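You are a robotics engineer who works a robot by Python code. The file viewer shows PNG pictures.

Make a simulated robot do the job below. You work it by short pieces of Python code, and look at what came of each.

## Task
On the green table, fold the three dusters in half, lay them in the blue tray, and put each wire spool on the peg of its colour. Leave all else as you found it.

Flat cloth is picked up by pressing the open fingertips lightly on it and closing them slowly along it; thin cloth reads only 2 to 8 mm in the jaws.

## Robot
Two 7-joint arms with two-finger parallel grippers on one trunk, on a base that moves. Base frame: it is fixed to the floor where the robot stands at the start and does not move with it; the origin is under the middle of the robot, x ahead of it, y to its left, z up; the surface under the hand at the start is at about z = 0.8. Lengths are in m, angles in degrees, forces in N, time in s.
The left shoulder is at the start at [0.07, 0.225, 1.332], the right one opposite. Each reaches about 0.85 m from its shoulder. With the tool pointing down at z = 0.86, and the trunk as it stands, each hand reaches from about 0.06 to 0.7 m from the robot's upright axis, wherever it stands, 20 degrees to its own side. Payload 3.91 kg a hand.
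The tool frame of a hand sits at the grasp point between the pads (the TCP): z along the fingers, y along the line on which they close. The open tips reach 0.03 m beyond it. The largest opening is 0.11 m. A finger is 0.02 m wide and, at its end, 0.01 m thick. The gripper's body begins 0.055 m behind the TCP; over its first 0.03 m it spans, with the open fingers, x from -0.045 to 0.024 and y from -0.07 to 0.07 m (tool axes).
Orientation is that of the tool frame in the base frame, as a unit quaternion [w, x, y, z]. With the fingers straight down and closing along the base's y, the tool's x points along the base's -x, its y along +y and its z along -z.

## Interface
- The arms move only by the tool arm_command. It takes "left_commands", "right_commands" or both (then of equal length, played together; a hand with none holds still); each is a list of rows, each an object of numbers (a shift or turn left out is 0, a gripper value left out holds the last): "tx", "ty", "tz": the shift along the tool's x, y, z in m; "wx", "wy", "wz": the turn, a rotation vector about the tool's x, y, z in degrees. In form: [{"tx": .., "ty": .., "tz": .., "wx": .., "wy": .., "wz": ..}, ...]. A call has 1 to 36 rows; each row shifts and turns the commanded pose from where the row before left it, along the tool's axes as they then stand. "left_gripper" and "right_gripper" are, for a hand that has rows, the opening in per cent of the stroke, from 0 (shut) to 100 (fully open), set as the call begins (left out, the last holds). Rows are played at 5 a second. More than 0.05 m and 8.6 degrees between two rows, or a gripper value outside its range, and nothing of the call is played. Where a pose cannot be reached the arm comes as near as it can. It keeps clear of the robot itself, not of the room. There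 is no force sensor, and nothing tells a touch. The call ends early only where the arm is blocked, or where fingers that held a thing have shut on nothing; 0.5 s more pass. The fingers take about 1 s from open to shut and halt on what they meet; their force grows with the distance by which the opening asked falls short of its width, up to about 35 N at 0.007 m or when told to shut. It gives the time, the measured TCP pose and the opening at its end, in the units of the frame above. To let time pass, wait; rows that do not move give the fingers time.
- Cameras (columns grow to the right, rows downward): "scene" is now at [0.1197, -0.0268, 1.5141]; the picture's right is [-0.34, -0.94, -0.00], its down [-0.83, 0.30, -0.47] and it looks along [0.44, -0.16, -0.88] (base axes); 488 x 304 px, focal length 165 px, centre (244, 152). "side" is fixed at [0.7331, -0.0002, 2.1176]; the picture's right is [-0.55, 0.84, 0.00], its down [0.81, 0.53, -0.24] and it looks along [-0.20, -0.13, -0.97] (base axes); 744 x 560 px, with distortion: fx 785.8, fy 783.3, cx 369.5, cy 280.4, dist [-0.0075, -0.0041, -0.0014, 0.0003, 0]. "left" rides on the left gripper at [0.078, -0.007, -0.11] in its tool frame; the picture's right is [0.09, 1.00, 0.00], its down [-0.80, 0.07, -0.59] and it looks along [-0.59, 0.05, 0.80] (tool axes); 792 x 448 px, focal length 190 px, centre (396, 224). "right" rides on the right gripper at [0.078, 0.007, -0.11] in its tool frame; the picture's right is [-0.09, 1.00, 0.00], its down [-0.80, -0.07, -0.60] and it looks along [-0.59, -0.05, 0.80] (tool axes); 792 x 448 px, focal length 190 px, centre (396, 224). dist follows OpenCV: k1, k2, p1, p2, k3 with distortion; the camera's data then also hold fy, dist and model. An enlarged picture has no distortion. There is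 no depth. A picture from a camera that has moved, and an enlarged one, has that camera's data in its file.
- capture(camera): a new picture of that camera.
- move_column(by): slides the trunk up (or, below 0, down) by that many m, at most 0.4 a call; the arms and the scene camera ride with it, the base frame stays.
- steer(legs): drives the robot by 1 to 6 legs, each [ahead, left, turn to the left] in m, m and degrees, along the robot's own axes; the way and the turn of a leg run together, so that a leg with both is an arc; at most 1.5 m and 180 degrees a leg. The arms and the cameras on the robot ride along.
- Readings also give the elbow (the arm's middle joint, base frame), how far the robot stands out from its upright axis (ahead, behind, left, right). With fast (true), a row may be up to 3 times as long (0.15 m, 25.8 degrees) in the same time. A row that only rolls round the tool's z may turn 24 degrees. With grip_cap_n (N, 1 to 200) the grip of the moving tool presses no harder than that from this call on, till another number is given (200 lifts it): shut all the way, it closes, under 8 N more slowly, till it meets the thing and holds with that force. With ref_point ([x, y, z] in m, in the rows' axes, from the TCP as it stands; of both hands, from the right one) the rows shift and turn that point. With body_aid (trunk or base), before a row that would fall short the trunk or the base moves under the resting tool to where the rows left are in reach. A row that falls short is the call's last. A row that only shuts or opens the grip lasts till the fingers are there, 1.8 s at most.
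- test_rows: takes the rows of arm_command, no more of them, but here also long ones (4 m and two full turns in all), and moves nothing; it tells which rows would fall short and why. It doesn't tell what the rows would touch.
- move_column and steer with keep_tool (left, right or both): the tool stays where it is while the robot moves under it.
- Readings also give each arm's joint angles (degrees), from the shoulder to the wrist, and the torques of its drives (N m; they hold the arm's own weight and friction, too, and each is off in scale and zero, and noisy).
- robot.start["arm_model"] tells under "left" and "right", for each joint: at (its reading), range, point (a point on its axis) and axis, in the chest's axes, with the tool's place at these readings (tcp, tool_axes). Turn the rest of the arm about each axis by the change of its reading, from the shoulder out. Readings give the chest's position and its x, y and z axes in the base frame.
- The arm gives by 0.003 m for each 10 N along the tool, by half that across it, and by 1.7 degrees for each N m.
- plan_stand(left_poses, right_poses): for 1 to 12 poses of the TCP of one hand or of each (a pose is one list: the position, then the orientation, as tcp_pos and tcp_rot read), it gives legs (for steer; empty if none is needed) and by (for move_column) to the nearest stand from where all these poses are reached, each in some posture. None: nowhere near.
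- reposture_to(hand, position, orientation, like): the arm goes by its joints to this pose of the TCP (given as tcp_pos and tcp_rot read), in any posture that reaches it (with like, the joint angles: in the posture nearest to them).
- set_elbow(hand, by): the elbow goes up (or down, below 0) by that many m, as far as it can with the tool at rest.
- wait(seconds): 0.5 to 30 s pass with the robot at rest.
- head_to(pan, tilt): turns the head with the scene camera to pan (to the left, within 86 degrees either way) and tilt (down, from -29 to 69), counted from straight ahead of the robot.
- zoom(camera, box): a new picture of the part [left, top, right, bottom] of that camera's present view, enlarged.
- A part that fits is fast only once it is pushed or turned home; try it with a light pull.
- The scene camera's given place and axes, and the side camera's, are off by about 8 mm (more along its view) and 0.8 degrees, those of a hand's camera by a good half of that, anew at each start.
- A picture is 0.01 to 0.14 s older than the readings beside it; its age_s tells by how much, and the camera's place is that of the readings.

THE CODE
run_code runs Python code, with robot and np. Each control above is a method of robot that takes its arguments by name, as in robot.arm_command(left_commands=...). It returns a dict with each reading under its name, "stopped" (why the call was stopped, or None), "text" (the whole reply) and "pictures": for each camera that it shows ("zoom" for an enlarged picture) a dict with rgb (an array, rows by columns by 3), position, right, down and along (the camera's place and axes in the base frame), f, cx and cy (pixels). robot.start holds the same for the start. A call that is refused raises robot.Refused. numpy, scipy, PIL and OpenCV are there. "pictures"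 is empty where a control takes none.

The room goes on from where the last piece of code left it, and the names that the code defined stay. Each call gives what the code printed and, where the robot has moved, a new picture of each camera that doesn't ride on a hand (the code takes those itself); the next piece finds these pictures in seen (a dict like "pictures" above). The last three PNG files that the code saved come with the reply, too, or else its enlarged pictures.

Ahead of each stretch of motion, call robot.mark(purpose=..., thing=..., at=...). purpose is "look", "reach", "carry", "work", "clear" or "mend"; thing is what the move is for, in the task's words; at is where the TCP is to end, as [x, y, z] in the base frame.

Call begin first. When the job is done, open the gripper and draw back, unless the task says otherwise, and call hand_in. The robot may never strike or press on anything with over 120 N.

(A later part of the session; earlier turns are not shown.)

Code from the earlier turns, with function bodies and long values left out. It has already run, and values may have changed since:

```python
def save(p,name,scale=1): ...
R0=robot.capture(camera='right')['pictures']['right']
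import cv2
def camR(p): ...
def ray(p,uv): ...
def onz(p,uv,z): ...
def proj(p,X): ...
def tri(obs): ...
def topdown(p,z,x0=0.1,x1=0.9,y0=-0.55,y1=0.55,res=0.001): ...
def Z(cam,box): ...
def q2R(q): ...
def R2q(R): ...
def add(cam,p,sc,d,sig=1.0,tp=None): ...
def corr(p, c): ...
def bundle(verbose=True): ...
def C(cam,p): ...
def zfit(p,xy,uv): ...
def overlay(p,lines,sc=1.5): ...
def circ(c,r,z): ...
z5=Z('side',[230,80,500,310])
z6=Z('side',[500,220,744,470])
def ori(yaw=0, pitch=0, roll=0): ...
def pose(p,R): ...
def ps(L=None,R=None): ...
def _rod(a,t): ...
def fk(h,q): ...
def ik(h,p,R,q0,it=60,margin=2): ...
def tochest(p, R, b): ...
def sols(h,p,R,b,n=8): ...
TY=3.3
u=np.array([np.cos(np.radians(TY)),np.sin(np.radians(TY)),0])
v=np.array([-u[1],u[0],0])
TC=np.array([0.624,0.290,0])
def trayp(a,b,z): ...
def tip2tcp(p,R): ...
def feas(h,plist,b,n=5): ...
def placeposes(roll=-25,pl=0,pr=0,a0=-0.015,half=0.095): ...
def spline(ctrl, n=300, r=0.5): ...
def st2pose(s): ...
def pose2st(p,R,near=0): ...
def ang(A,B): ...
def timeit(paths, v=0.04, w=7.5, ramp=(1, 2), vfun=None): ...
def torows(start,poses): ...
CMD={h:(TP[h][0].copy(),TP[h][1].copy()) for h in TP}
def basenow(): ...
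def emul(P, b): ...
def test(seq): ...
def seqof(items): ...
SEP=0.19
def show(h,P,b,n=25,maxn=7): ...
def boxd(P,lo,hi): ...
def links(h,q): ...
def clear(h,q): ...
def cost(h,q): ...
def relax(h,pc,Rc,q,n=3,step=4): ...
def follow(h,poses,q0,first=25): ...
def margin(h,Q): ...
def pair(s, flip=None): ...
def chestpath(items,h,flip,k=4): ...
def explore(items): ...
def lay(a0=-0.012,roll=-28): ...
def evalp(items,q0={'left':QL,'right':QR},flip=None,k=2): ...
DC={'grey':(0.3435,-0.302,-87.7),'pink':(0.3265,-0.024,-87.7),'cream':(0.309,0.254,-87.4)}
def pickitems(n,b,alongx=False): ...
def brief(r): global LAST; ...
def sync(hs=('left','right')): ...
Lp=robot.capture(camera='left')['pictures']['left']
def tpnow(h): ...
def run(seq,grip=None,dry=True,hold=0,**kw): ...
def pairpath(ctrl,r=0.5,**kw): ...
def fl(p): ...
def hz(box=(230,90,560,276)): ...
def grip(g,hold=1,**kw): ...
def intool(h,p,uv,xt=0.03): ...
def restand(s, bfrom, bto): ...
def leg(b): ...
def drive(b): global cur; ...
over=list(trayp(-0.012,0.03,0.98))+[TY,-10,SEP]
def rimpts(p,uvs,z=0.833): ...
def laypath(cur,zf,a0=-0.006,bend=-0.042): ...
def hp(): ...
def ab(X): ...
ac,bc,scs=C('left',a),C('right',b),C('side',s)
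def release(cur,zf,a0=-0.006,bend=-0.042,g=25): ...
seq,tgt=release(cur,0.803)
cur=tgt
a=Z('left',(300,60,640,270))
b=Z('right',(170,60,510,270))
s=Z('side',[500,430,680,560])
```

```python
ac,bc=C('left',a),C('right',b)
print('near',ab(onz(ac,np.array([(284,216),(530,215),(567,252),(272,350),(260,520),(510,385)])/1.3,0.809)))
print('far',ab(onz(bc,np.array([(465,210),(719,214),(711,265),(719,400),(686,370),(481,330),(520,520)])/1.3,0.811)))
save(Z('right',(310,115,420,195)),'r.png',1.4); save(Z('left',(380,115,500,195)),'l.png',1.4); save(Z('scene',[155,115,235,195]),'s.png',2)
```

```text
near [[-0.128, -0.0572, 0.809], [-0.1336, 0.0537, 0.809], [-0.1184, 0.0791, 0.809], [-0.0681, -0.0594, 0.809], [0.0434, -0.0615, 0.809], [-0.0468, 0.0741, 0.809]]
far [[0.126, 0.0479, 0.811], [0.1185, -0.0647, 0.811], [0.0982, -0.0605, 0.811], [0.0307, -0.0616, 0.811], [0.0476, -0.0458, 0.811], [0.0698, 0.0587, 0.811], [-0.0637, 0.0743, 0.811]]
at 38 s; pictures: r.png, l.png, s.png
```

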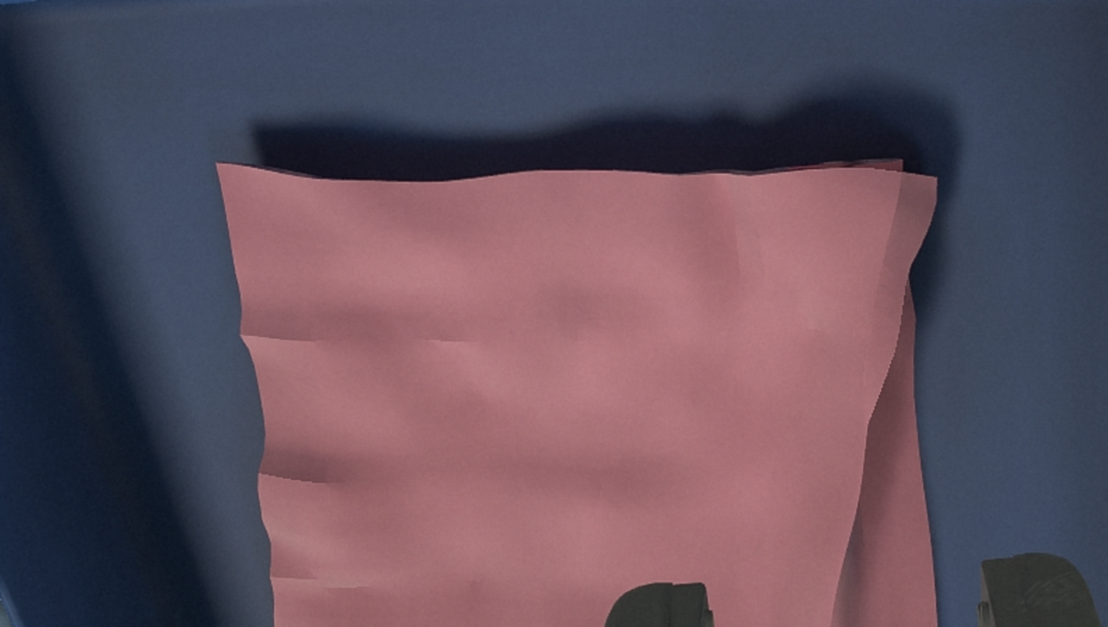

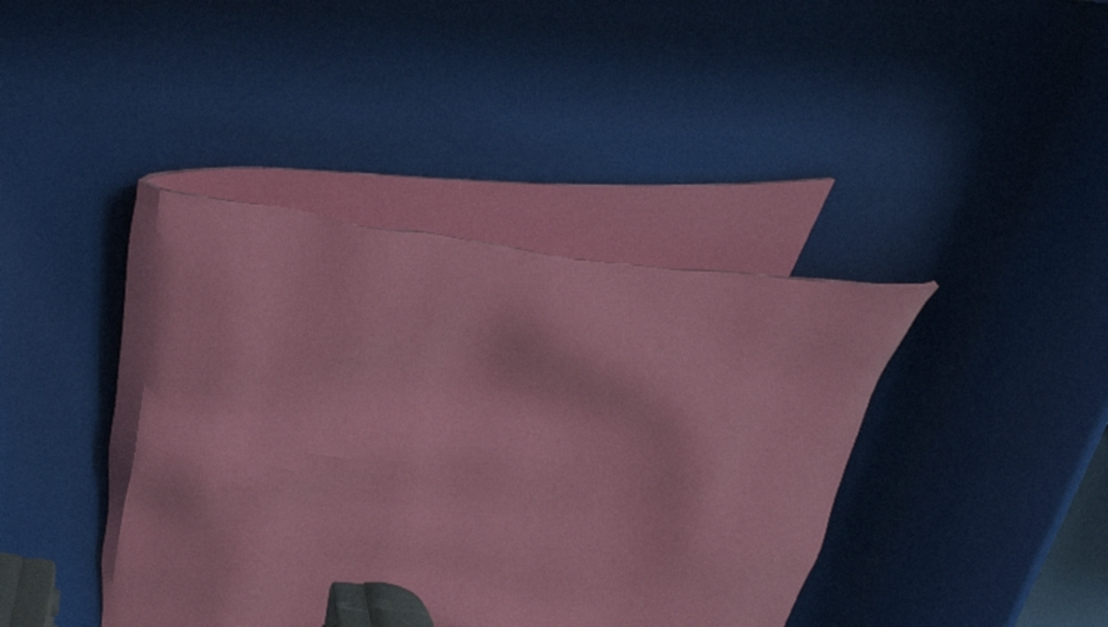

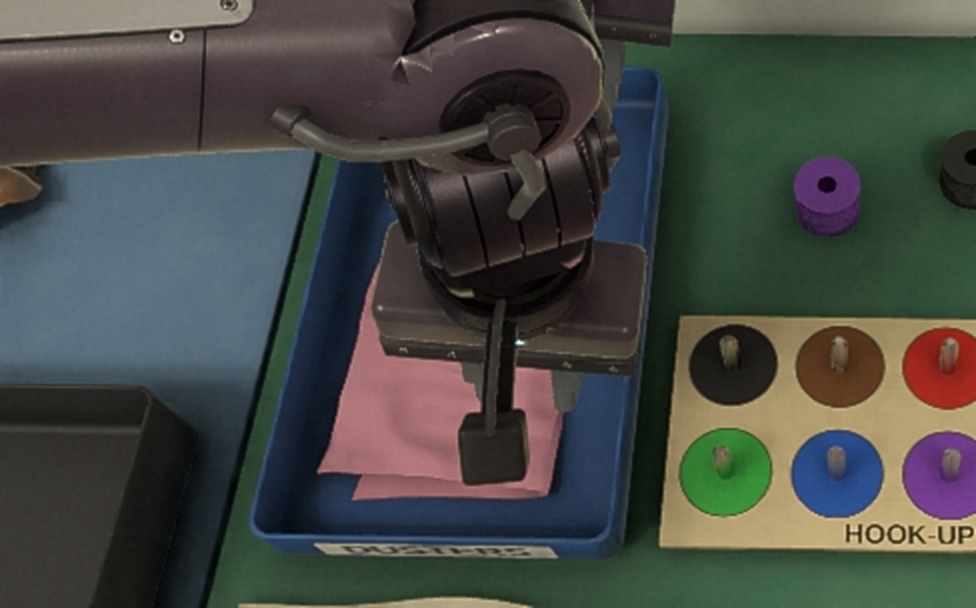

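```python
box=(230,90,560,276); pl,pr=C('left',Z('left',box)),C('right',Z('right',box))
def toolplane(h,pc,uv,zt):
    tp=tpnow(h); o=tp[1].T@(pc['position']-tp[0]); d=tp[1].T@ray(pc,uv)[0]; return (o+d*(zt-o[2])/d[2]).round(4)[:2].tolist()
for zt in(0.027,):
    print('left  far: open',toolplane('left',pl,(787,216),zt),'46',toolplane('left',pl,(778,228),zt),'20',toolplane('left',pl,(750,222),zt),'shut',toolplane('left',pl,(747,233),zt))
    print('left near: 46',toolplane('left',pl,(-2,142),zt),'20',toolplane('left',pl,(13,138),zt),'shut',toolplane('left',pl,(43,142),zt))
    print('right far: open',toolplane('right',pr,(32,218),zt),'31',toolplane('right',pr,(63,206),zt),'17',toolplane('right',pr,(83,205),zt),'shut',toolplane('right',pr,(108,201),zt))
    print('right near: 31',toolplane('right',pr,(786,156),zt),'17',toolplane('right',pr,(763,161),zt),'shut',toolplane('right',pr,(738,158),zt))
save(np.zeros((8,8,3),np.uint8),'x.png')
```

```text
left  far: open [0.0292, 0.127] 46 [0.025, 0.1265] 20 [0.0262, 0.116] shut [0.0224, 0.1172]
left near: 46 [0.0314, -0.1164] 20 [0.0329, -0.1116] shut [0.0325, -0.1035]
right far: open [0.0284, -0.124] 31 [0.0314, -0.1116] 17 [0.0312, -0.105] shut [0.0318, -0.0963]
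right near: 31 [0.0275, 0.1144] 17 [0.0266, 0.1081] shut [0.0282, 0.1002]
at 38 s; pictures: x.png
```

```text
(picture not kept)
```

```python
def onepath(h,ctrl,r=0.5,tips=False,**kw):
    V=spline(ctrl,r=r); P_=[st2pose(s) for s in V]
    if tips: P_=[(tip2tcp(p,R),R) for p,R in P_]
    return timeit({h:P_},**kw)
def tipst(h,near=0):
    p,R=CMD[h]; return pose2st(p+0.03*R[:,2],R,near)
c0=tipst('left'); print(c0)
t1=list(trayp(-0.098,-0.028,0.8065))+[TY,0,0]
robot.mark(purpose='mend',thing='pink duster',at=fl(np.array(t1[:3])+[0,0,0.03]))
r=run(onepath('left',[c0,list(trayp(-0.098,-0.028,0.85))+[TY,0,0],t1],tips=True,ramp=(1,2),vfun=lambda h,p,s:0.025 if p[2]>0.852 else 0.008),grip=0)
save(Z('left',(300,100,640,290)),'l.png',1.3)
```

```text
[  0.5269   0.2203   0.9      3.3     -0.     -10.    ]
rows 8
t 39.6 stopped None base [0.1656, 0.0008, 25.2] chest z 1.3299
  left [0.5279 0.2574 0.8365] [ 3.3  0.  -0.3] w 0.0 err mm [0.1 1.  0. ] 0.3 q [  81   16 -123   85  -54   -6  138] tq [15.93, 0.42, 8.96, -0.3, -0.03, 0.11, 0.18]
  right [0.7165 0.227  0.9302] [-176.8   -0.1   10.3] w 0.0277 err mm [-0.3  1.   0.7] 0.3 q [  91    5 -125   59  -49   19   -6] tq [19.13, -0.4, 6.95, -2.44, 0.41, 0.21, 0.06]
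at 40 s; pictures: scene, side, l.png
```

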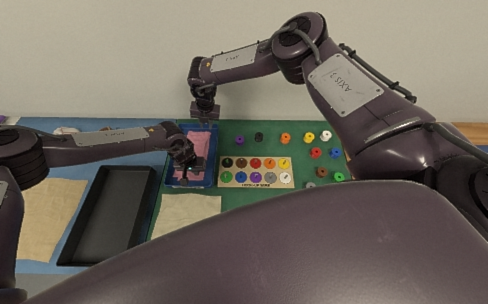

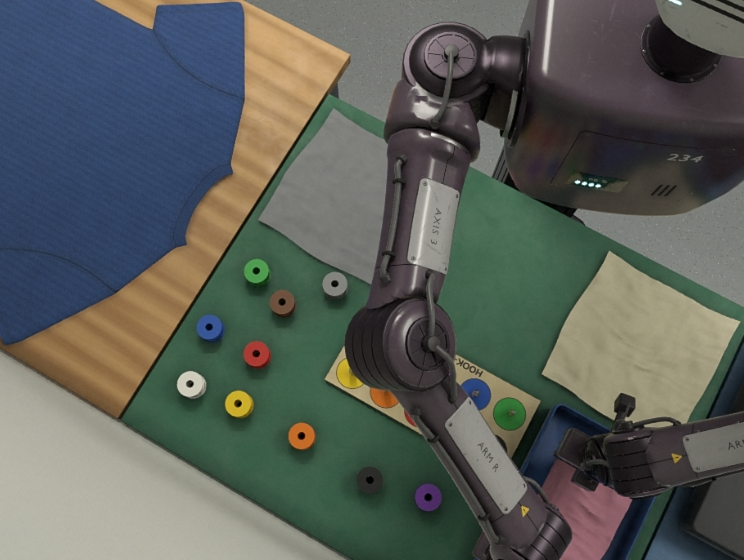

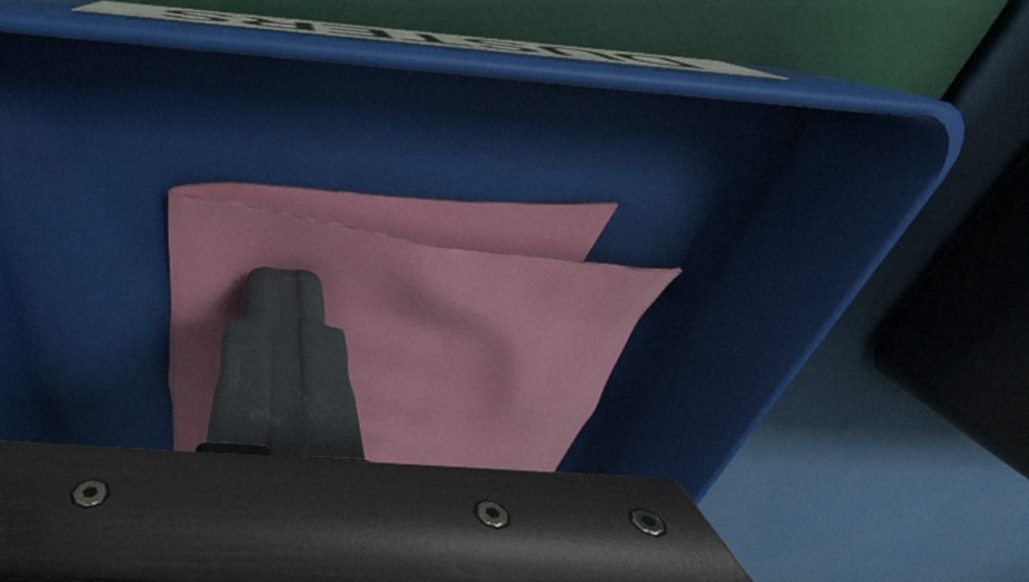

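```python
t2=list(trayp(-0.101,-0.046,0.8052))+[TY,0,0]
robot.mark(purpose='mend',thing='pink duster',at=fl(np.array(t2[:3])+[0,0,0.03]))
r=run(onepath('left',[t1,list(trayp(-0.098,-0.029,0.8052))+[TY,0,0],t2],tips=True,ramp=(1,1),v=0.005))
a=Z('left',(300,100,640,290)); save(a,'l.png',1.3); b=Z('right',(170,60,510,270)); save(b,'r.png',1.3)
```

```text
rows 5
t 40.9 stopped None base [0.1656, 0.0009, 25.2] chest z 1.3315
  left [0.5261 0.24   0.8364] [ 3.2  0.  -0.3] w 0.0 err mm [0.3 1.7 1.2] 0.4 q [  80   14 -123   85  -54   -7  140] tq [14.49, -1.27, 8.6, -0.65, 0.24, 0.62, 0.18]
  right [0.7162 0.2271 0.9303] [-176.8   -0.1   10.3] w 0.0277 err mm [-0.6  1.1  0.8] 0.3 q [  90    5 -125   59  -48   19   -6] tq [18.88, -0.45, 6.71, -2.83, 0.48, 0.22, 0.01]
at 41 s; pictures: scene, side, l.png, r.png
```

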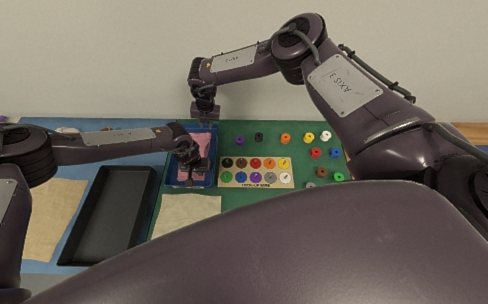

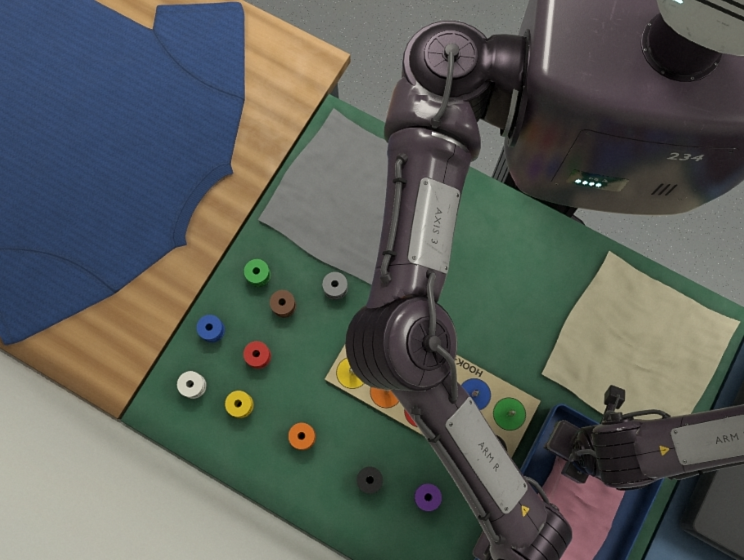

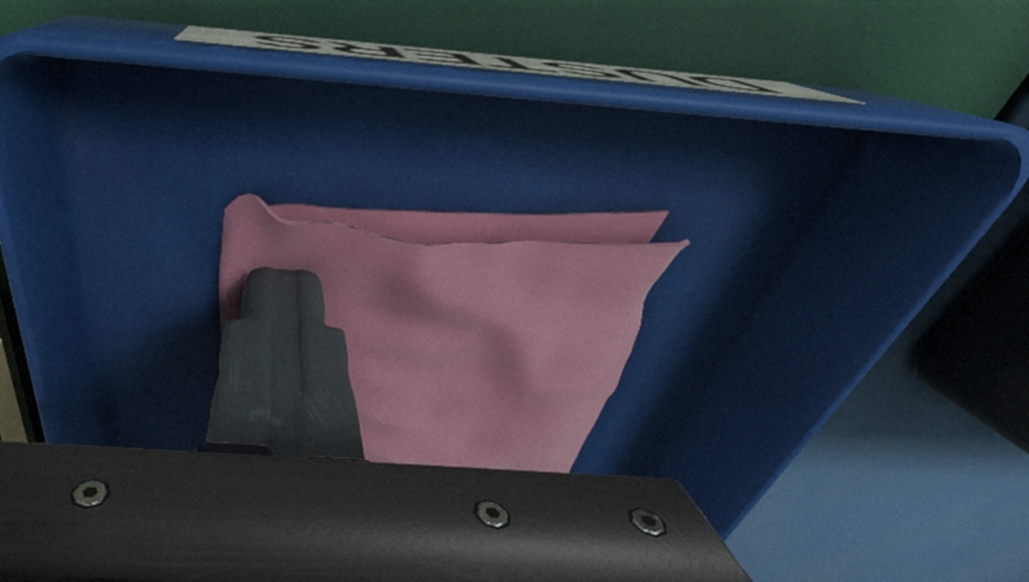

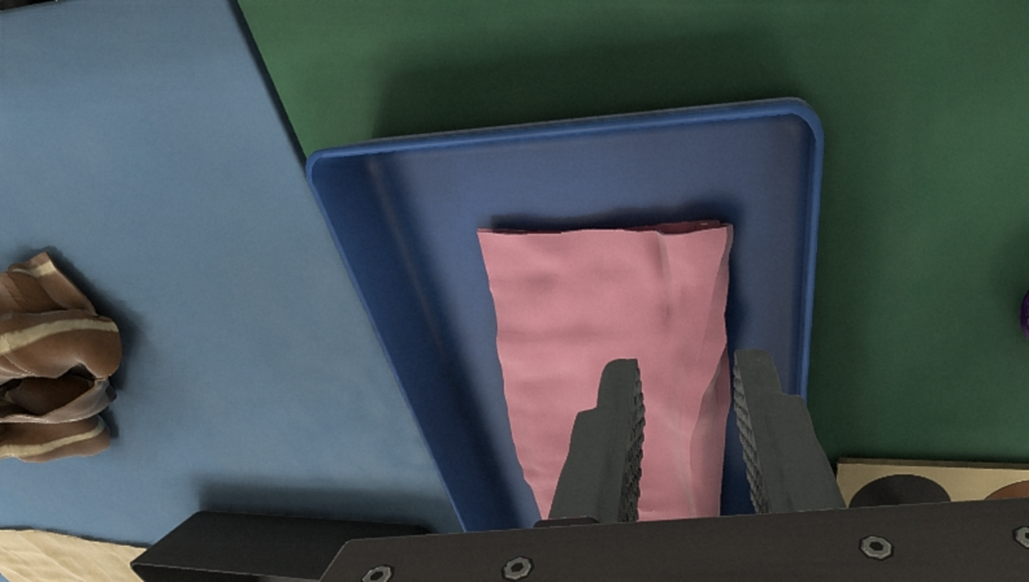

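```python
ac=C('left',a); print(ab(onz(ac,np.array([(668,211)])/1.3,0.806)),ab(onz(ac,np.array([(689,241)])/1.3,0.811)))
s6=C('side',z6); s5=C('side',z5)
cre=np.r_[onz(s6,np.array([(941,297),(759,674),(362,450)])/1.3,0.804),[onz(C('left',Lp),np.array([399,135])/1.5,0.804)]]; print(cre,cre.mean(0))
gre=np.r_[onz(s5,np.array([(761,296),(532,666),(144,445)])/1.3,0.803),[onz(C('right',R0),np.array([512,42])/1.5,0.803)]]; print(gre,gre.mean(0))
B=basenow()
up=list(trayp(-0.03,-0.046,0.90))+[TY,-5,SEP]
for b_ in(B,(0.12,-0.01,25,B[3]),(0.08,-0.02,25,B[3]),(0.06,-0.02,35,B[3])):
    x,y,yw=0.309,0.254,-87.5
    it=[(up,B),([x+0.06,y,0.89,-50,0,SEP],b_),([x,y,0.85,yw,0,SEP],b_),([x,y,0.80,yw,0,SEP],b_),([x,y,0.90,yw,0,SEP],b_),([x+0.05,y,0.96,yw+15,0,SEP],b_),(over,B)]
    print(np.round(b_,2),test(seqof(it)))
```

```text
[[-0.1346, 0.0524, 0.806]] [[-0.129, 0.0579, 0.811]]
[[0.1738 0.3742 0.804 ]
 [0.4226 0.3855 0.804 ]
 [0.4346 0.1369 0.804 ]
 [0.1832 0.1264 0.804 ]] [0.3036 0.2557 0.804 ]
[[ 0.2084 -0.1785  0.803 ]
 [ 0.4585 -0.1701  0.803 ]
 [ 0.4698 -0.4193  0.803 ]
 [ 0.2171 -0.4269  0.803 ]] [ 0.3385 -0.2987  0.803 ]
[ 0.17  0.   25.2   1.33] every row is in reach
[ 0.12 -0.01 25.    1.33] every row is in reach
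[ 0.08 -0.02 25.    1.33] every row is in reach
[ 0.06 -0.02 35.    1.33] every row is in reach
at 41 s; pictures: scene, side
```

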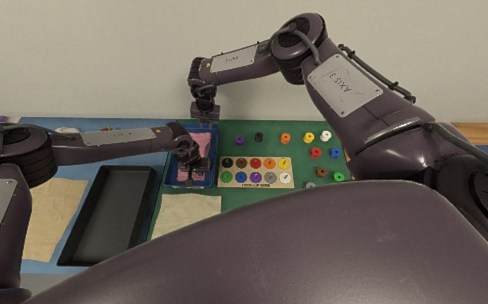

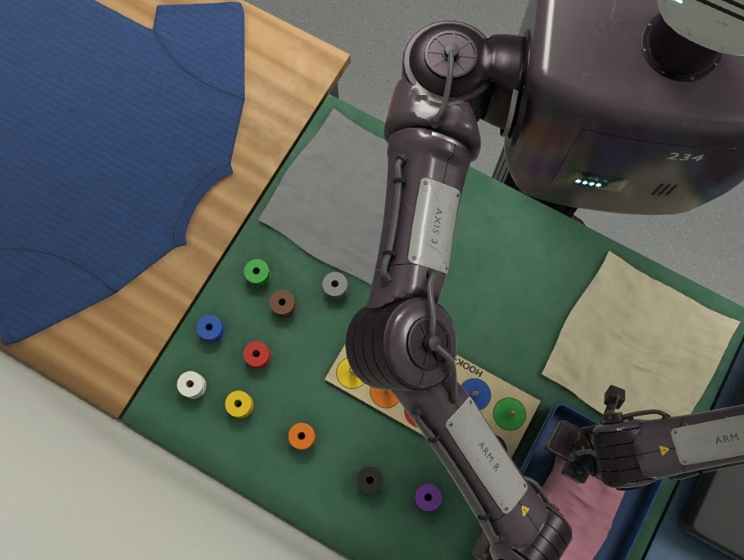

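```python
DC['cream']=(0.308,0.2545,-87.5); x,y,yw=DC['cream']
def twopaths(ctrls,r=0.5,**kw):
    P_={}
    for h,c in ctrls.items():
        V=spline(c,r=r); P_[h]=[(tip2tcp(s[:3],ori(*s[3:6])),ori(*s[3:6])) for s in V]
    return timeit(P_,**kw)
def hst(s,h,near):
    p,R=pair(s)[h]; return pose2st(p+0.03*R[:,2],R,near)
pre=[x,y,0.865,yw,0,SEP]; mid=[0.43,0.27,0.905,-45,0,SEP]
cl=tipst('left'); cr=tipst('right',180)
ctr={'left':[cl,cl+[0,-0.004,0.075,0,0,0],hst(mid,'left',0),hst(pre,'left',-90)],
     'right':[cr,cr+[-0.02,0,0.005,0,0,5],hst(mid,'right',140),hst(pre,'right',90)]}
seq=twopaths(ctr,v=0.04,w=7.5,ramp=(2,1))
print(min(np.linalg.norm(a[0]-b[0]) for a,b in zip(seq['left'],seq['right'])))
robot.mark(purpose='reach',thing='cream duster',at=fl(pair([x,y,0.799,yw,0,SEP])['right'][0]))
r=run(seq); cur=pre
tgt=[x,y,0.7988,yw,0,SEP]
r=run(pairpath([cur,tgt],ramp=(1,2),vfun=lambda h,p,s:0.02 if p[2]>0.848 else 0.01),grip=38); cur=tgt
a,b=hz()
```

```text
0.16685748437959433
rows 16
t 45.2 stopped None base [0.1656, 0.0008, 25.2] chest z 1.3312
  left [0.3035 0.3495 0.8948] [-87.2   0.2   0. ] w 0.0 err mm [-0.4  0.1 -0.2] 0.3 q [  82   68 -124  128  -57  -27   30] tq [8.3, 1.24, 7.41, 1.1, -0.23, 0.1, 0.17]
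  right [0.312  0.16   0.8947] [92.5 -0.1  0.2] w 0.0277 err mm [-0.1  0.4 -0.3] 0.3 q [  73  -11 -114  104  -74  -21  137] tq [10.17, -2.35, 7.87, 2.81, 0.06, 0.2, 0.0]
rows 6
t 47.0 stopped None base [0.1656, 0.0008, 25.2] chest z 1.3303
  left [0.304  0.3492 0.8314] [-87.2   0.   -0.2] w 0.0418 err mm [ 0.1 -0.2  2.6] 0.3 q [  70   63 -122  118  -46  -29   23] tq [7.63, 3.28, 5.04, 0.56, -0.04, 0.25, 0.14]
  right [0.3125 0.1602 0.8311] [92.6 -0.1  0.1] w 0.0418 err mm [0.4 0.6 2.3] 0.1 q [  65  -10 -119   94  -67  -27  128] tq [8.21, -4.48, 6.42, 2.29, 0.55, 0.35, 0.07]
at 47 s; pictures: scene, side, l.png, r.png
```

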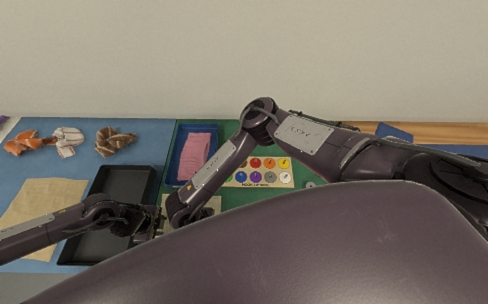

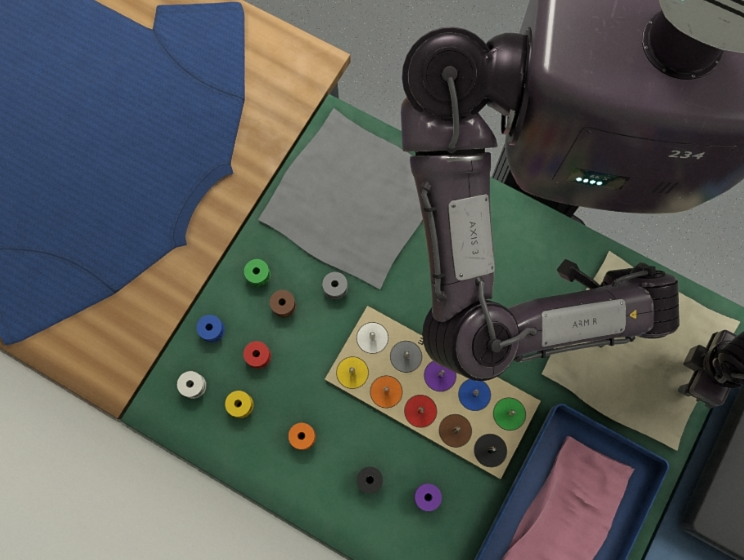

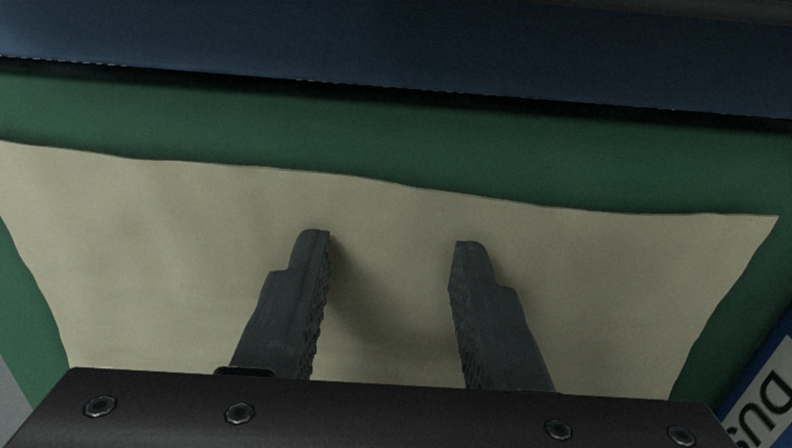

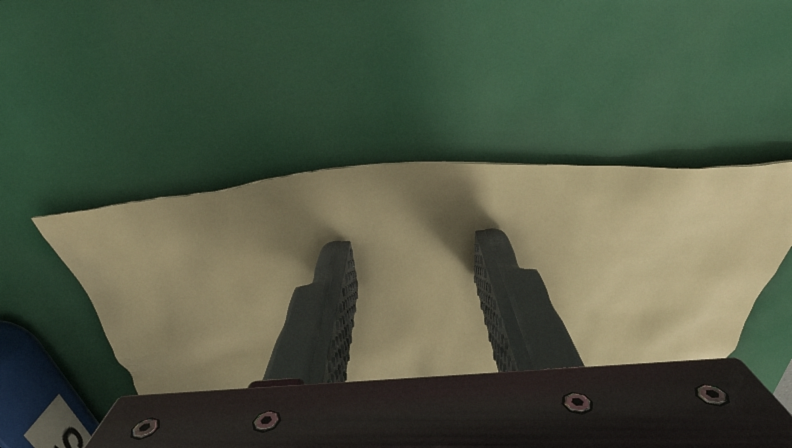

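```python
BOXW=(200,90,590,280)
def corners(h,p,col):
    # extreme points of the cloth's end edge as the hand camera sees it, in tool axes
    im=p['rgb'].astype(float); pc=C(h,p); tp=tpnow(h)
    ref=np.median(im[int(0.62*im.shape[0]):int(0.7*im.shape[0]),200:260].reshape(-1,3),axis=0); ch=im/(im.sum(2,keepdims=True)+1e-6); rc=ref/ref.sum()
    m=((np.linalg.norm(ch-rc,axis=2)<0.04)&(im.sum(2)>0.6*ref.sum())).astype(np.uint8); m=cv2.morphologyEx(m,cv2.MORPH_OPEN,np.ones((3,3),np.uint8))
    n,lab=cv2.connectedComponents(m); k=lab[int(0.66*im.shape[0]),230]; k2=lab[int(0.66*im.shape[0]),560]
    vv,uu=np.nonzero(((lab==k)|(lab==k2))&(lab>0)); X=(onz(pc,np.c_[uu+.5,vv+.5],0.803)-tp[0])@tp[1]
    return [X[np.argmax(X[:,0]+s*X[:,1]),:2].round(4).tolist() for s in(-1,1)]
def lookc(sv=True):
    for h in('left','right'):
        p=Z(h,BOXW); print(h,corners(h,p,None))
        if sv: save(p,h[0]+'.png')
lookc(False)
robot.mark(purpose='work',thing='cream duster',at=fl(pair(cur)['right'][0]))
import io,contextlib
def pinch(steps=(30,22,13,0)):
    for g_ in steps:
        with contextlib.redirect_stdout(io.StringIO()): r=grip({'left':g_,'right':g_})
        print(g_,r['left_gripper_width'],r['right_gripper_width'],r['stopped'])
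    brief(r)
pinch(); lookc()
```

```text
left [[0.0328, -0.1288], [0.0277, 0.125]]
right [[0.028, -0.125], [0.0266, 0.1309]]
30 0.0328 0.0323 None
22 0.0227 0.0225 stopped in row 1 (left hand): the held thing left the tool; the commanded pose is now the measured one
13 0.0128 0.0122 None
0 0.0021 0.0021 None
t 50.9 stopped None base [0.1656, 0.0008, 25.2] chest z 1.3301
  left [0.3038 0.3492 0.8316] [-87.4  -0.3  -0. ] w 0.0021 err mm [-0.1 -0.2  2.8] 0.3 q [  70   62 -122  118  -47  -30   24] tq [8.03, 3.83, 5.59, 1.49, -0.2, 0.08, 0.11]
  right [0.3114 0.1606 0.8313] [92.8  0.2  0.2] w 0.0021 err mm [-0.7  1.   2.5] 0.4 q [  65  -10 -119   94  -67  -27  128] tq [9.42, -4.81, 7.67, 2.98, 0.03, 0.16, 0.1]
left [[0.0303, -0.1161], [0.0276, 0.1124]]
right [[0.0281, -0.1142], [0.029, 0.1113]]
at 51 s; pictures: scene, side, l.png, r.png
```

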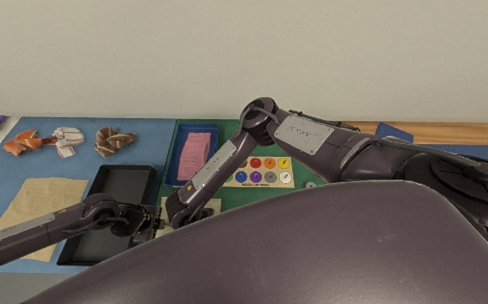

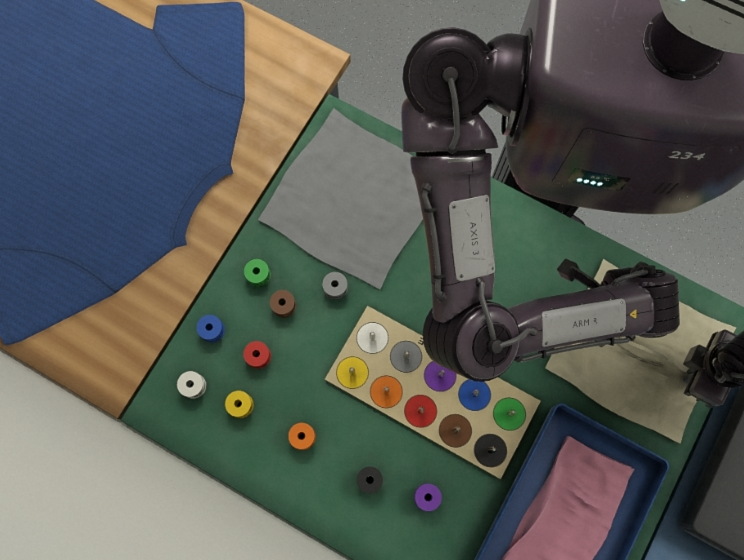

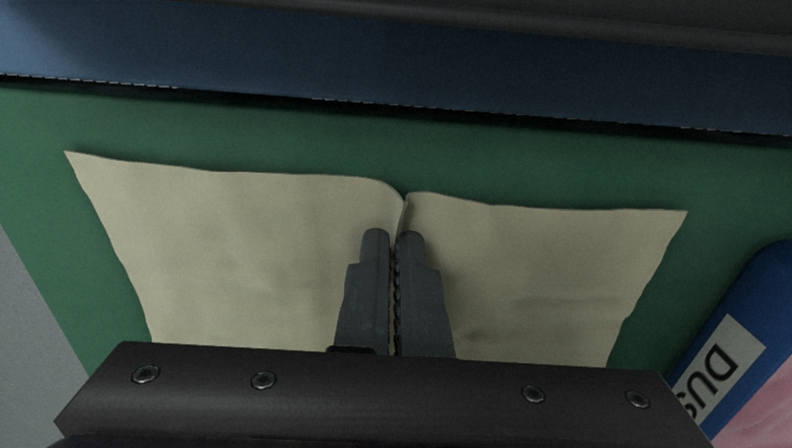

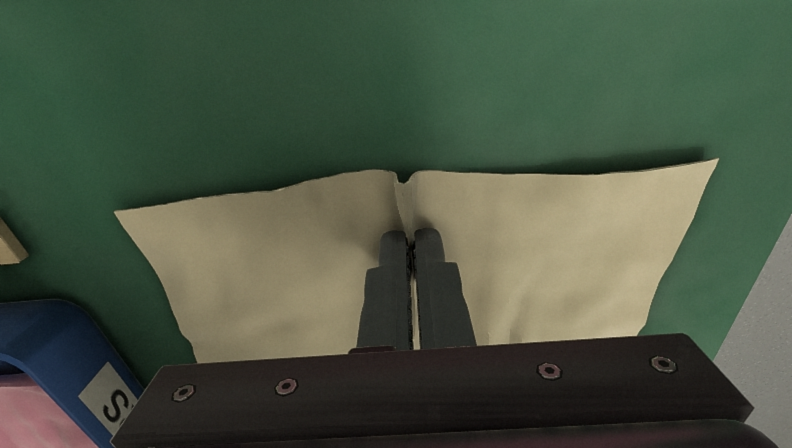

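```python
over2=list(trayp(-0.008,0.055,0.968))+[TY,-13,SEP]
ctrl=[cur,[x,y,0.92,yw,0,SEP],[x+0.06,y+0.005,0.972,yw+15,0,SEP],over2]
seq=pairpath(ctrl,r=[0.35,0.5],w=7,ramp=(3,3),vfun=lambda h,p,s:0.022 if p[2]<0.95 else 0.035)
robot.mark(purpose='work',thing='cream duster',at=fl(pair(over2)['right'][0]))
r=run(seq); cur=over2
hz((200,60,590,280)); save(Z('scene',[140,105,260,200]),'s.png',2)
```

```text
rows 23
t 56.7 stopped None base [0.1656, 0.0008, 25.2] chest z 1.33
  left [0.5184 0.3312 0.9994] [  3.3   0.3 -13.3] w 0.0021 err mm [ 0.  -1.   2.2] 0.4 q [ 103   25 -120  104  -75   -2  145] tq [16.43, 0.27, 9.76, -2.16, -0.43, -0.11, 0.18]
  right [0.7071 0.3438 1.0014] [-176.4   -0.3   13.2] w 0.0021 err mm [-1.   0.6  4.2] 0.4 q [  93  -17 -133   34  -48   38    0] tq [19.59, -0.08, 4.58, -3.82, 0.59, -0.08, -0.01]
at 57 s; pictures: scene, side, l.png, r.png, s.png
```

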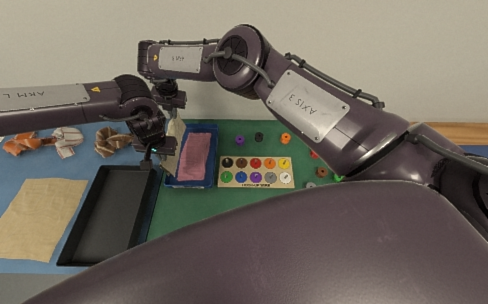

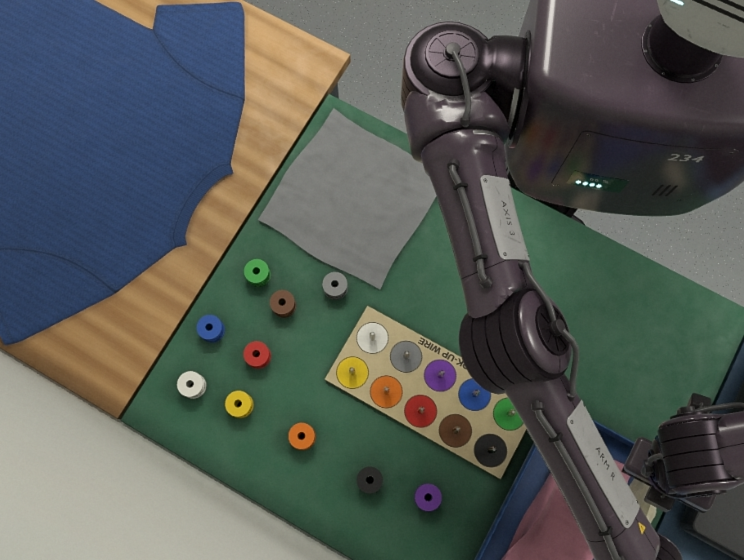

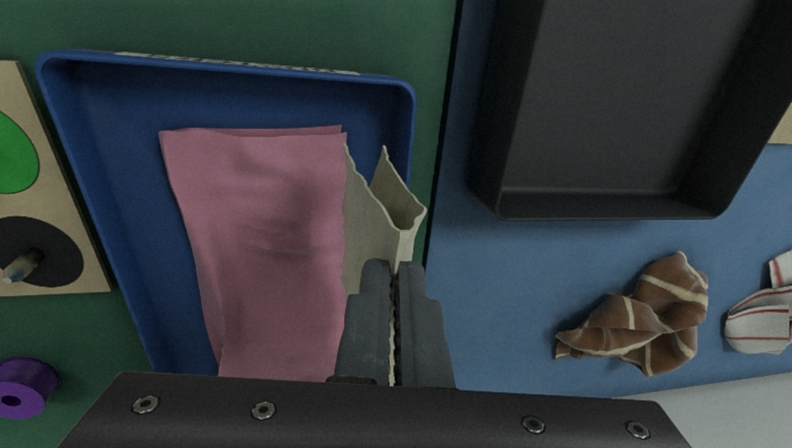

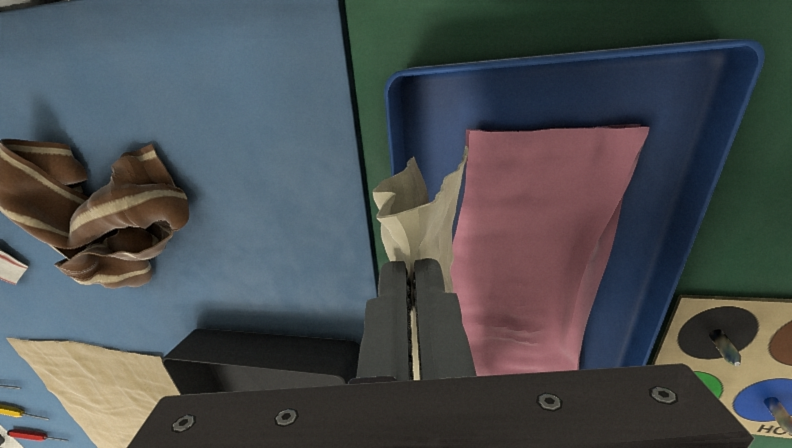

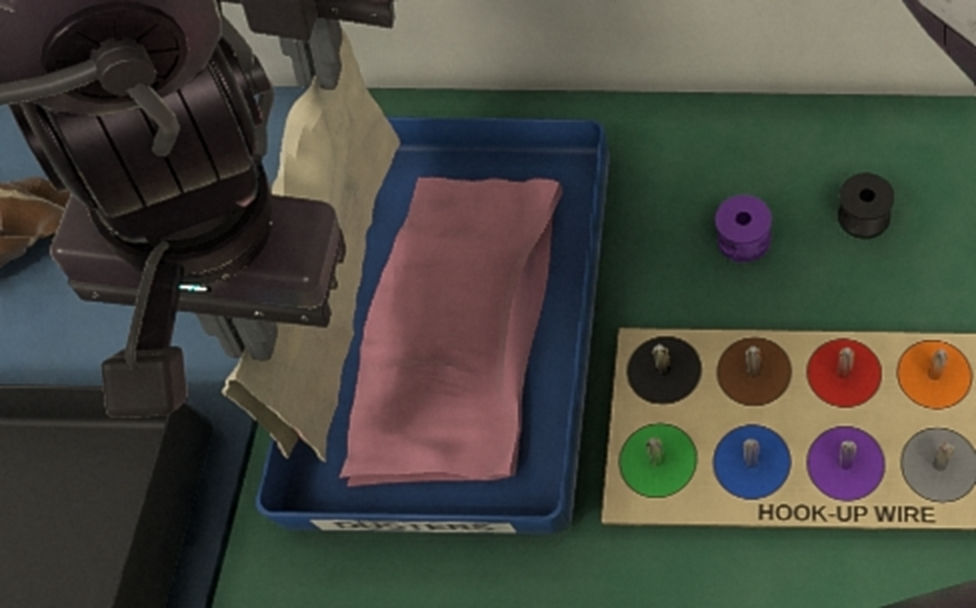

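```python
a,b=Z('left',(200,60,590,280)),Z('right',(200,60,590,280)); s=Z('scene',[140,105,260,200]); ac,bc,scs=C('left',a),C('right',b),C('scene',s)
save(a,'l.png'); save(b,'r.png'); save(s,'s.png',2)
for nm,p,uv,uv2 in(('near bottom',ac,(345,140),(325,461)),('near top',ac,(385,147),(288,458)),('far bottom',bc,(467,146),(400,142))):
    X,e=tri([(p,uv),(scs,np.array(uv2)/2)]); print(nm,ab(X),e)
print('far top',ab(onz(bc,(413,158),0.858)))
print('pink',ab(onz(scs,np.array([(417,178),(560,182),(516,476),(341,476),(349,484),(362,320),(545,290)])/2,0.81)))
sync()
def laypath(cur,zf,a0=-0.008,bend=-0.056,b0=0.078):
    return [cur,list(trayp(a0,b0,zf+0.125))+[TY,-18,SEP],list(trayp(a0,0.035,zf+0.088))+[TY,-21,SEP],list(trayp(a0,-0.01,zf+0.052))+[TY,-25,SEP],list(trayp(a0,bend,zf+0.014))+[TY,-27,SEP]]
ctrl=laypath(cur,0.81); seq=pairpath(ctrl,r=[0.3,0.5,0.5],v=0.016,ramp=(1,2)); print(len(seq['left']),test(seq))
```

```text
near bottom [[-0.1344, 0.0504, 0.8561]] [array([-0.1,  0.3]), array([-0.1,  0.1])]
near top [[-0.1315, 0.0756, 0.8534]] [array([ 0.3, -0.5]), array([ 0.2, -0.2])]
far bottom [[0.1153, 0.0453, 0.858]] [array([-1.5,  0.7]), array([ 0.7, -0.1])]
far top [[0.1101, 0.0777, 0.858]]
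pink [[0.1151, 0.0476, 0.81], [0.1137, -0.0657, 0.81], [-0.127, -0.0621, 0.81], [-0.1294, 0.0574, 0.81], [-0.1349, 0.0508, 0.81], [-0.0105, 0.0664, 0.81], [0.0172, -0.0652, 0.81]]
15 every row is in reach
at 58 s; pictures: scene, side, l.png, r.png, s.png
```

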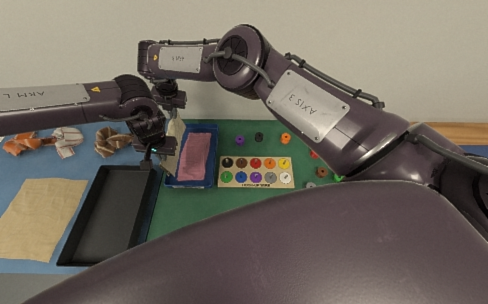

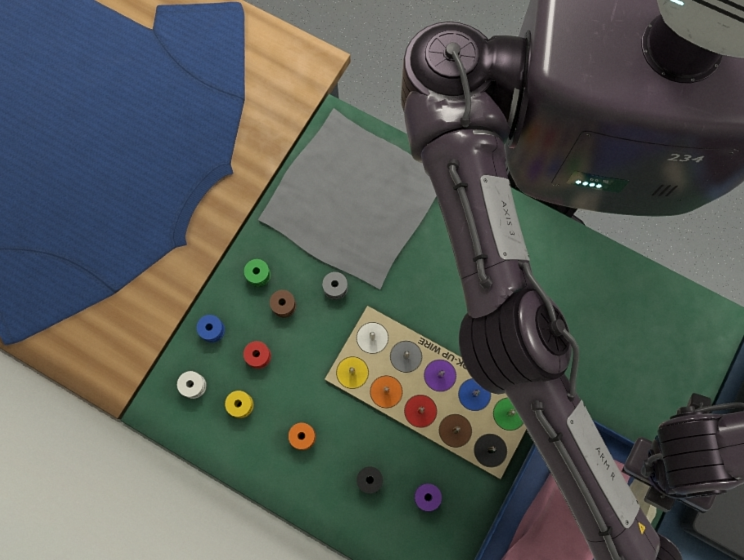

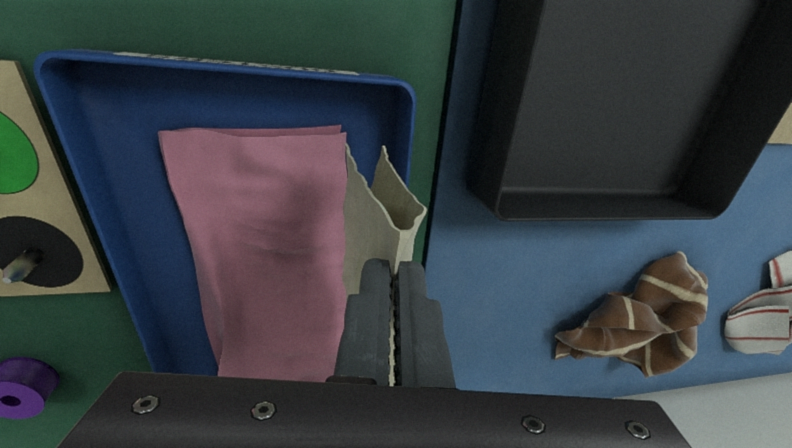

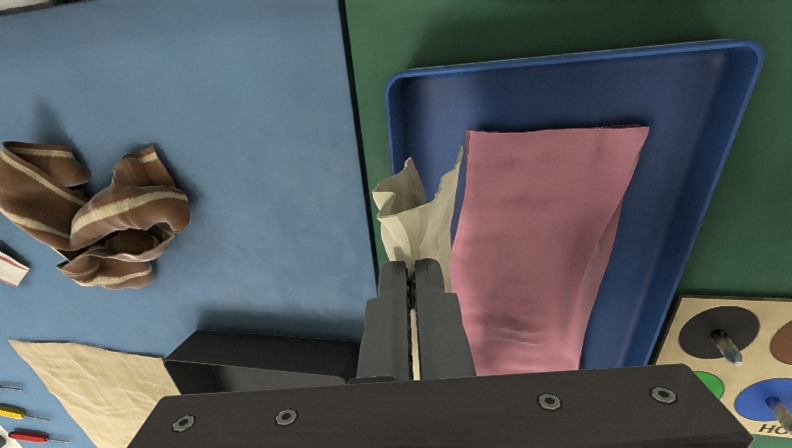

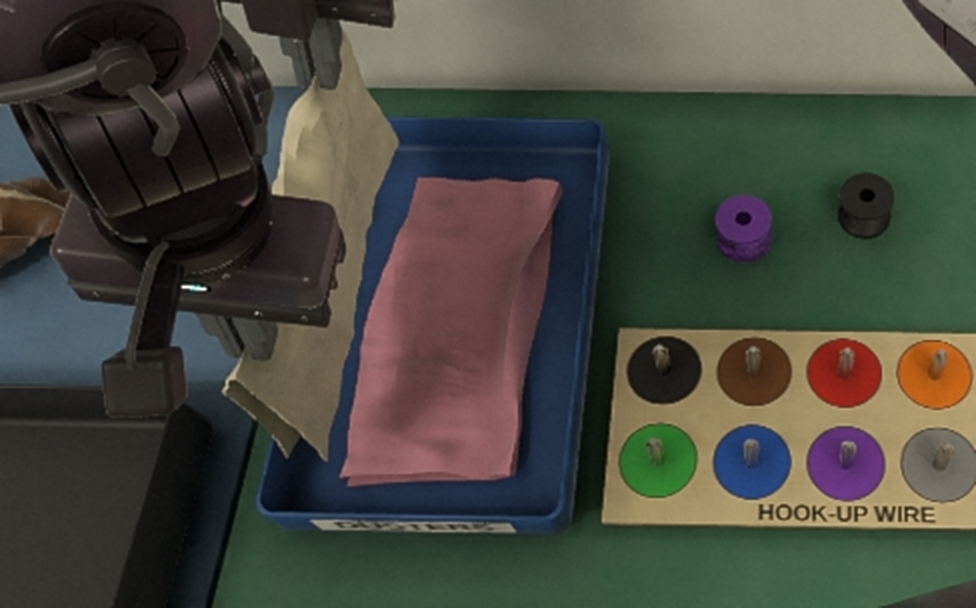

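```python
ctrl=laypath(cur,0.81,b0=0.072); seq=pairpath(ctrl,r=[0.3,0.5,0.5],v=0.016,ramp=(1,2))
print([ab(p+0.03*R[:,2])[0][1:] for p,R in seq['left']])
robot.mark(purpose='carry',thing='cream duster',at=fl(pair(ctrl[-1])['right'][0]))
r=run(seq); cur=ctrl[-1]
a=Z('left',(340,120,520,250)); b=Z('right',(290,120,470,250)); save(a,'l.png',1.3); save(b,'r.png',1.3); s=Z('side',[500,430,680,560]); save(s,'s.png')
```

```text
[[0.0586, 0.9611], [0.0657, 0.9472], [0.0673, 0.9327], [0.0581, 0.9211], [0.0475, 0.9106], [0.0365, 0.9004], [0.0253, 0.8906], [0.0138, 0.8811], [0.0022, 0.8718], [-0.0094, 0.8623], [-0.021, 0.8529], [-0.0327, 0.8433], [-0.0443, 0.8336], [-0.0521, 0.8272], [-0.056, 0.824]]
rows 15
t 62.2 stopped None base [0.1656, 0.0008, 25.2] chest z 1.333
  left [0.5245 0.2151 0.8508] [  3.2  -0.3 -26.6] w 0.0021 err mm [-0.7  0.5  0.1] 0.5 q [  78  -10 -127   73  -78  -12  157] tq [15.4, -2.36, 7.85, -1.42, -0.81, 0.03, 0.11]
  right [0.7137 0.2271 0.8506] [-176.7    0.2   26.9] w 0.0021 err mm [-1.2  1.6 -0.1] 0.2 q [  78   13 -124   58  -26   14  -12] tq [18.36, -0.98, 7.22, -1.63, 0.95, 0.34, -0.04]
at 62 s; pictures: scene, side, l.png, r.png, s.png
```

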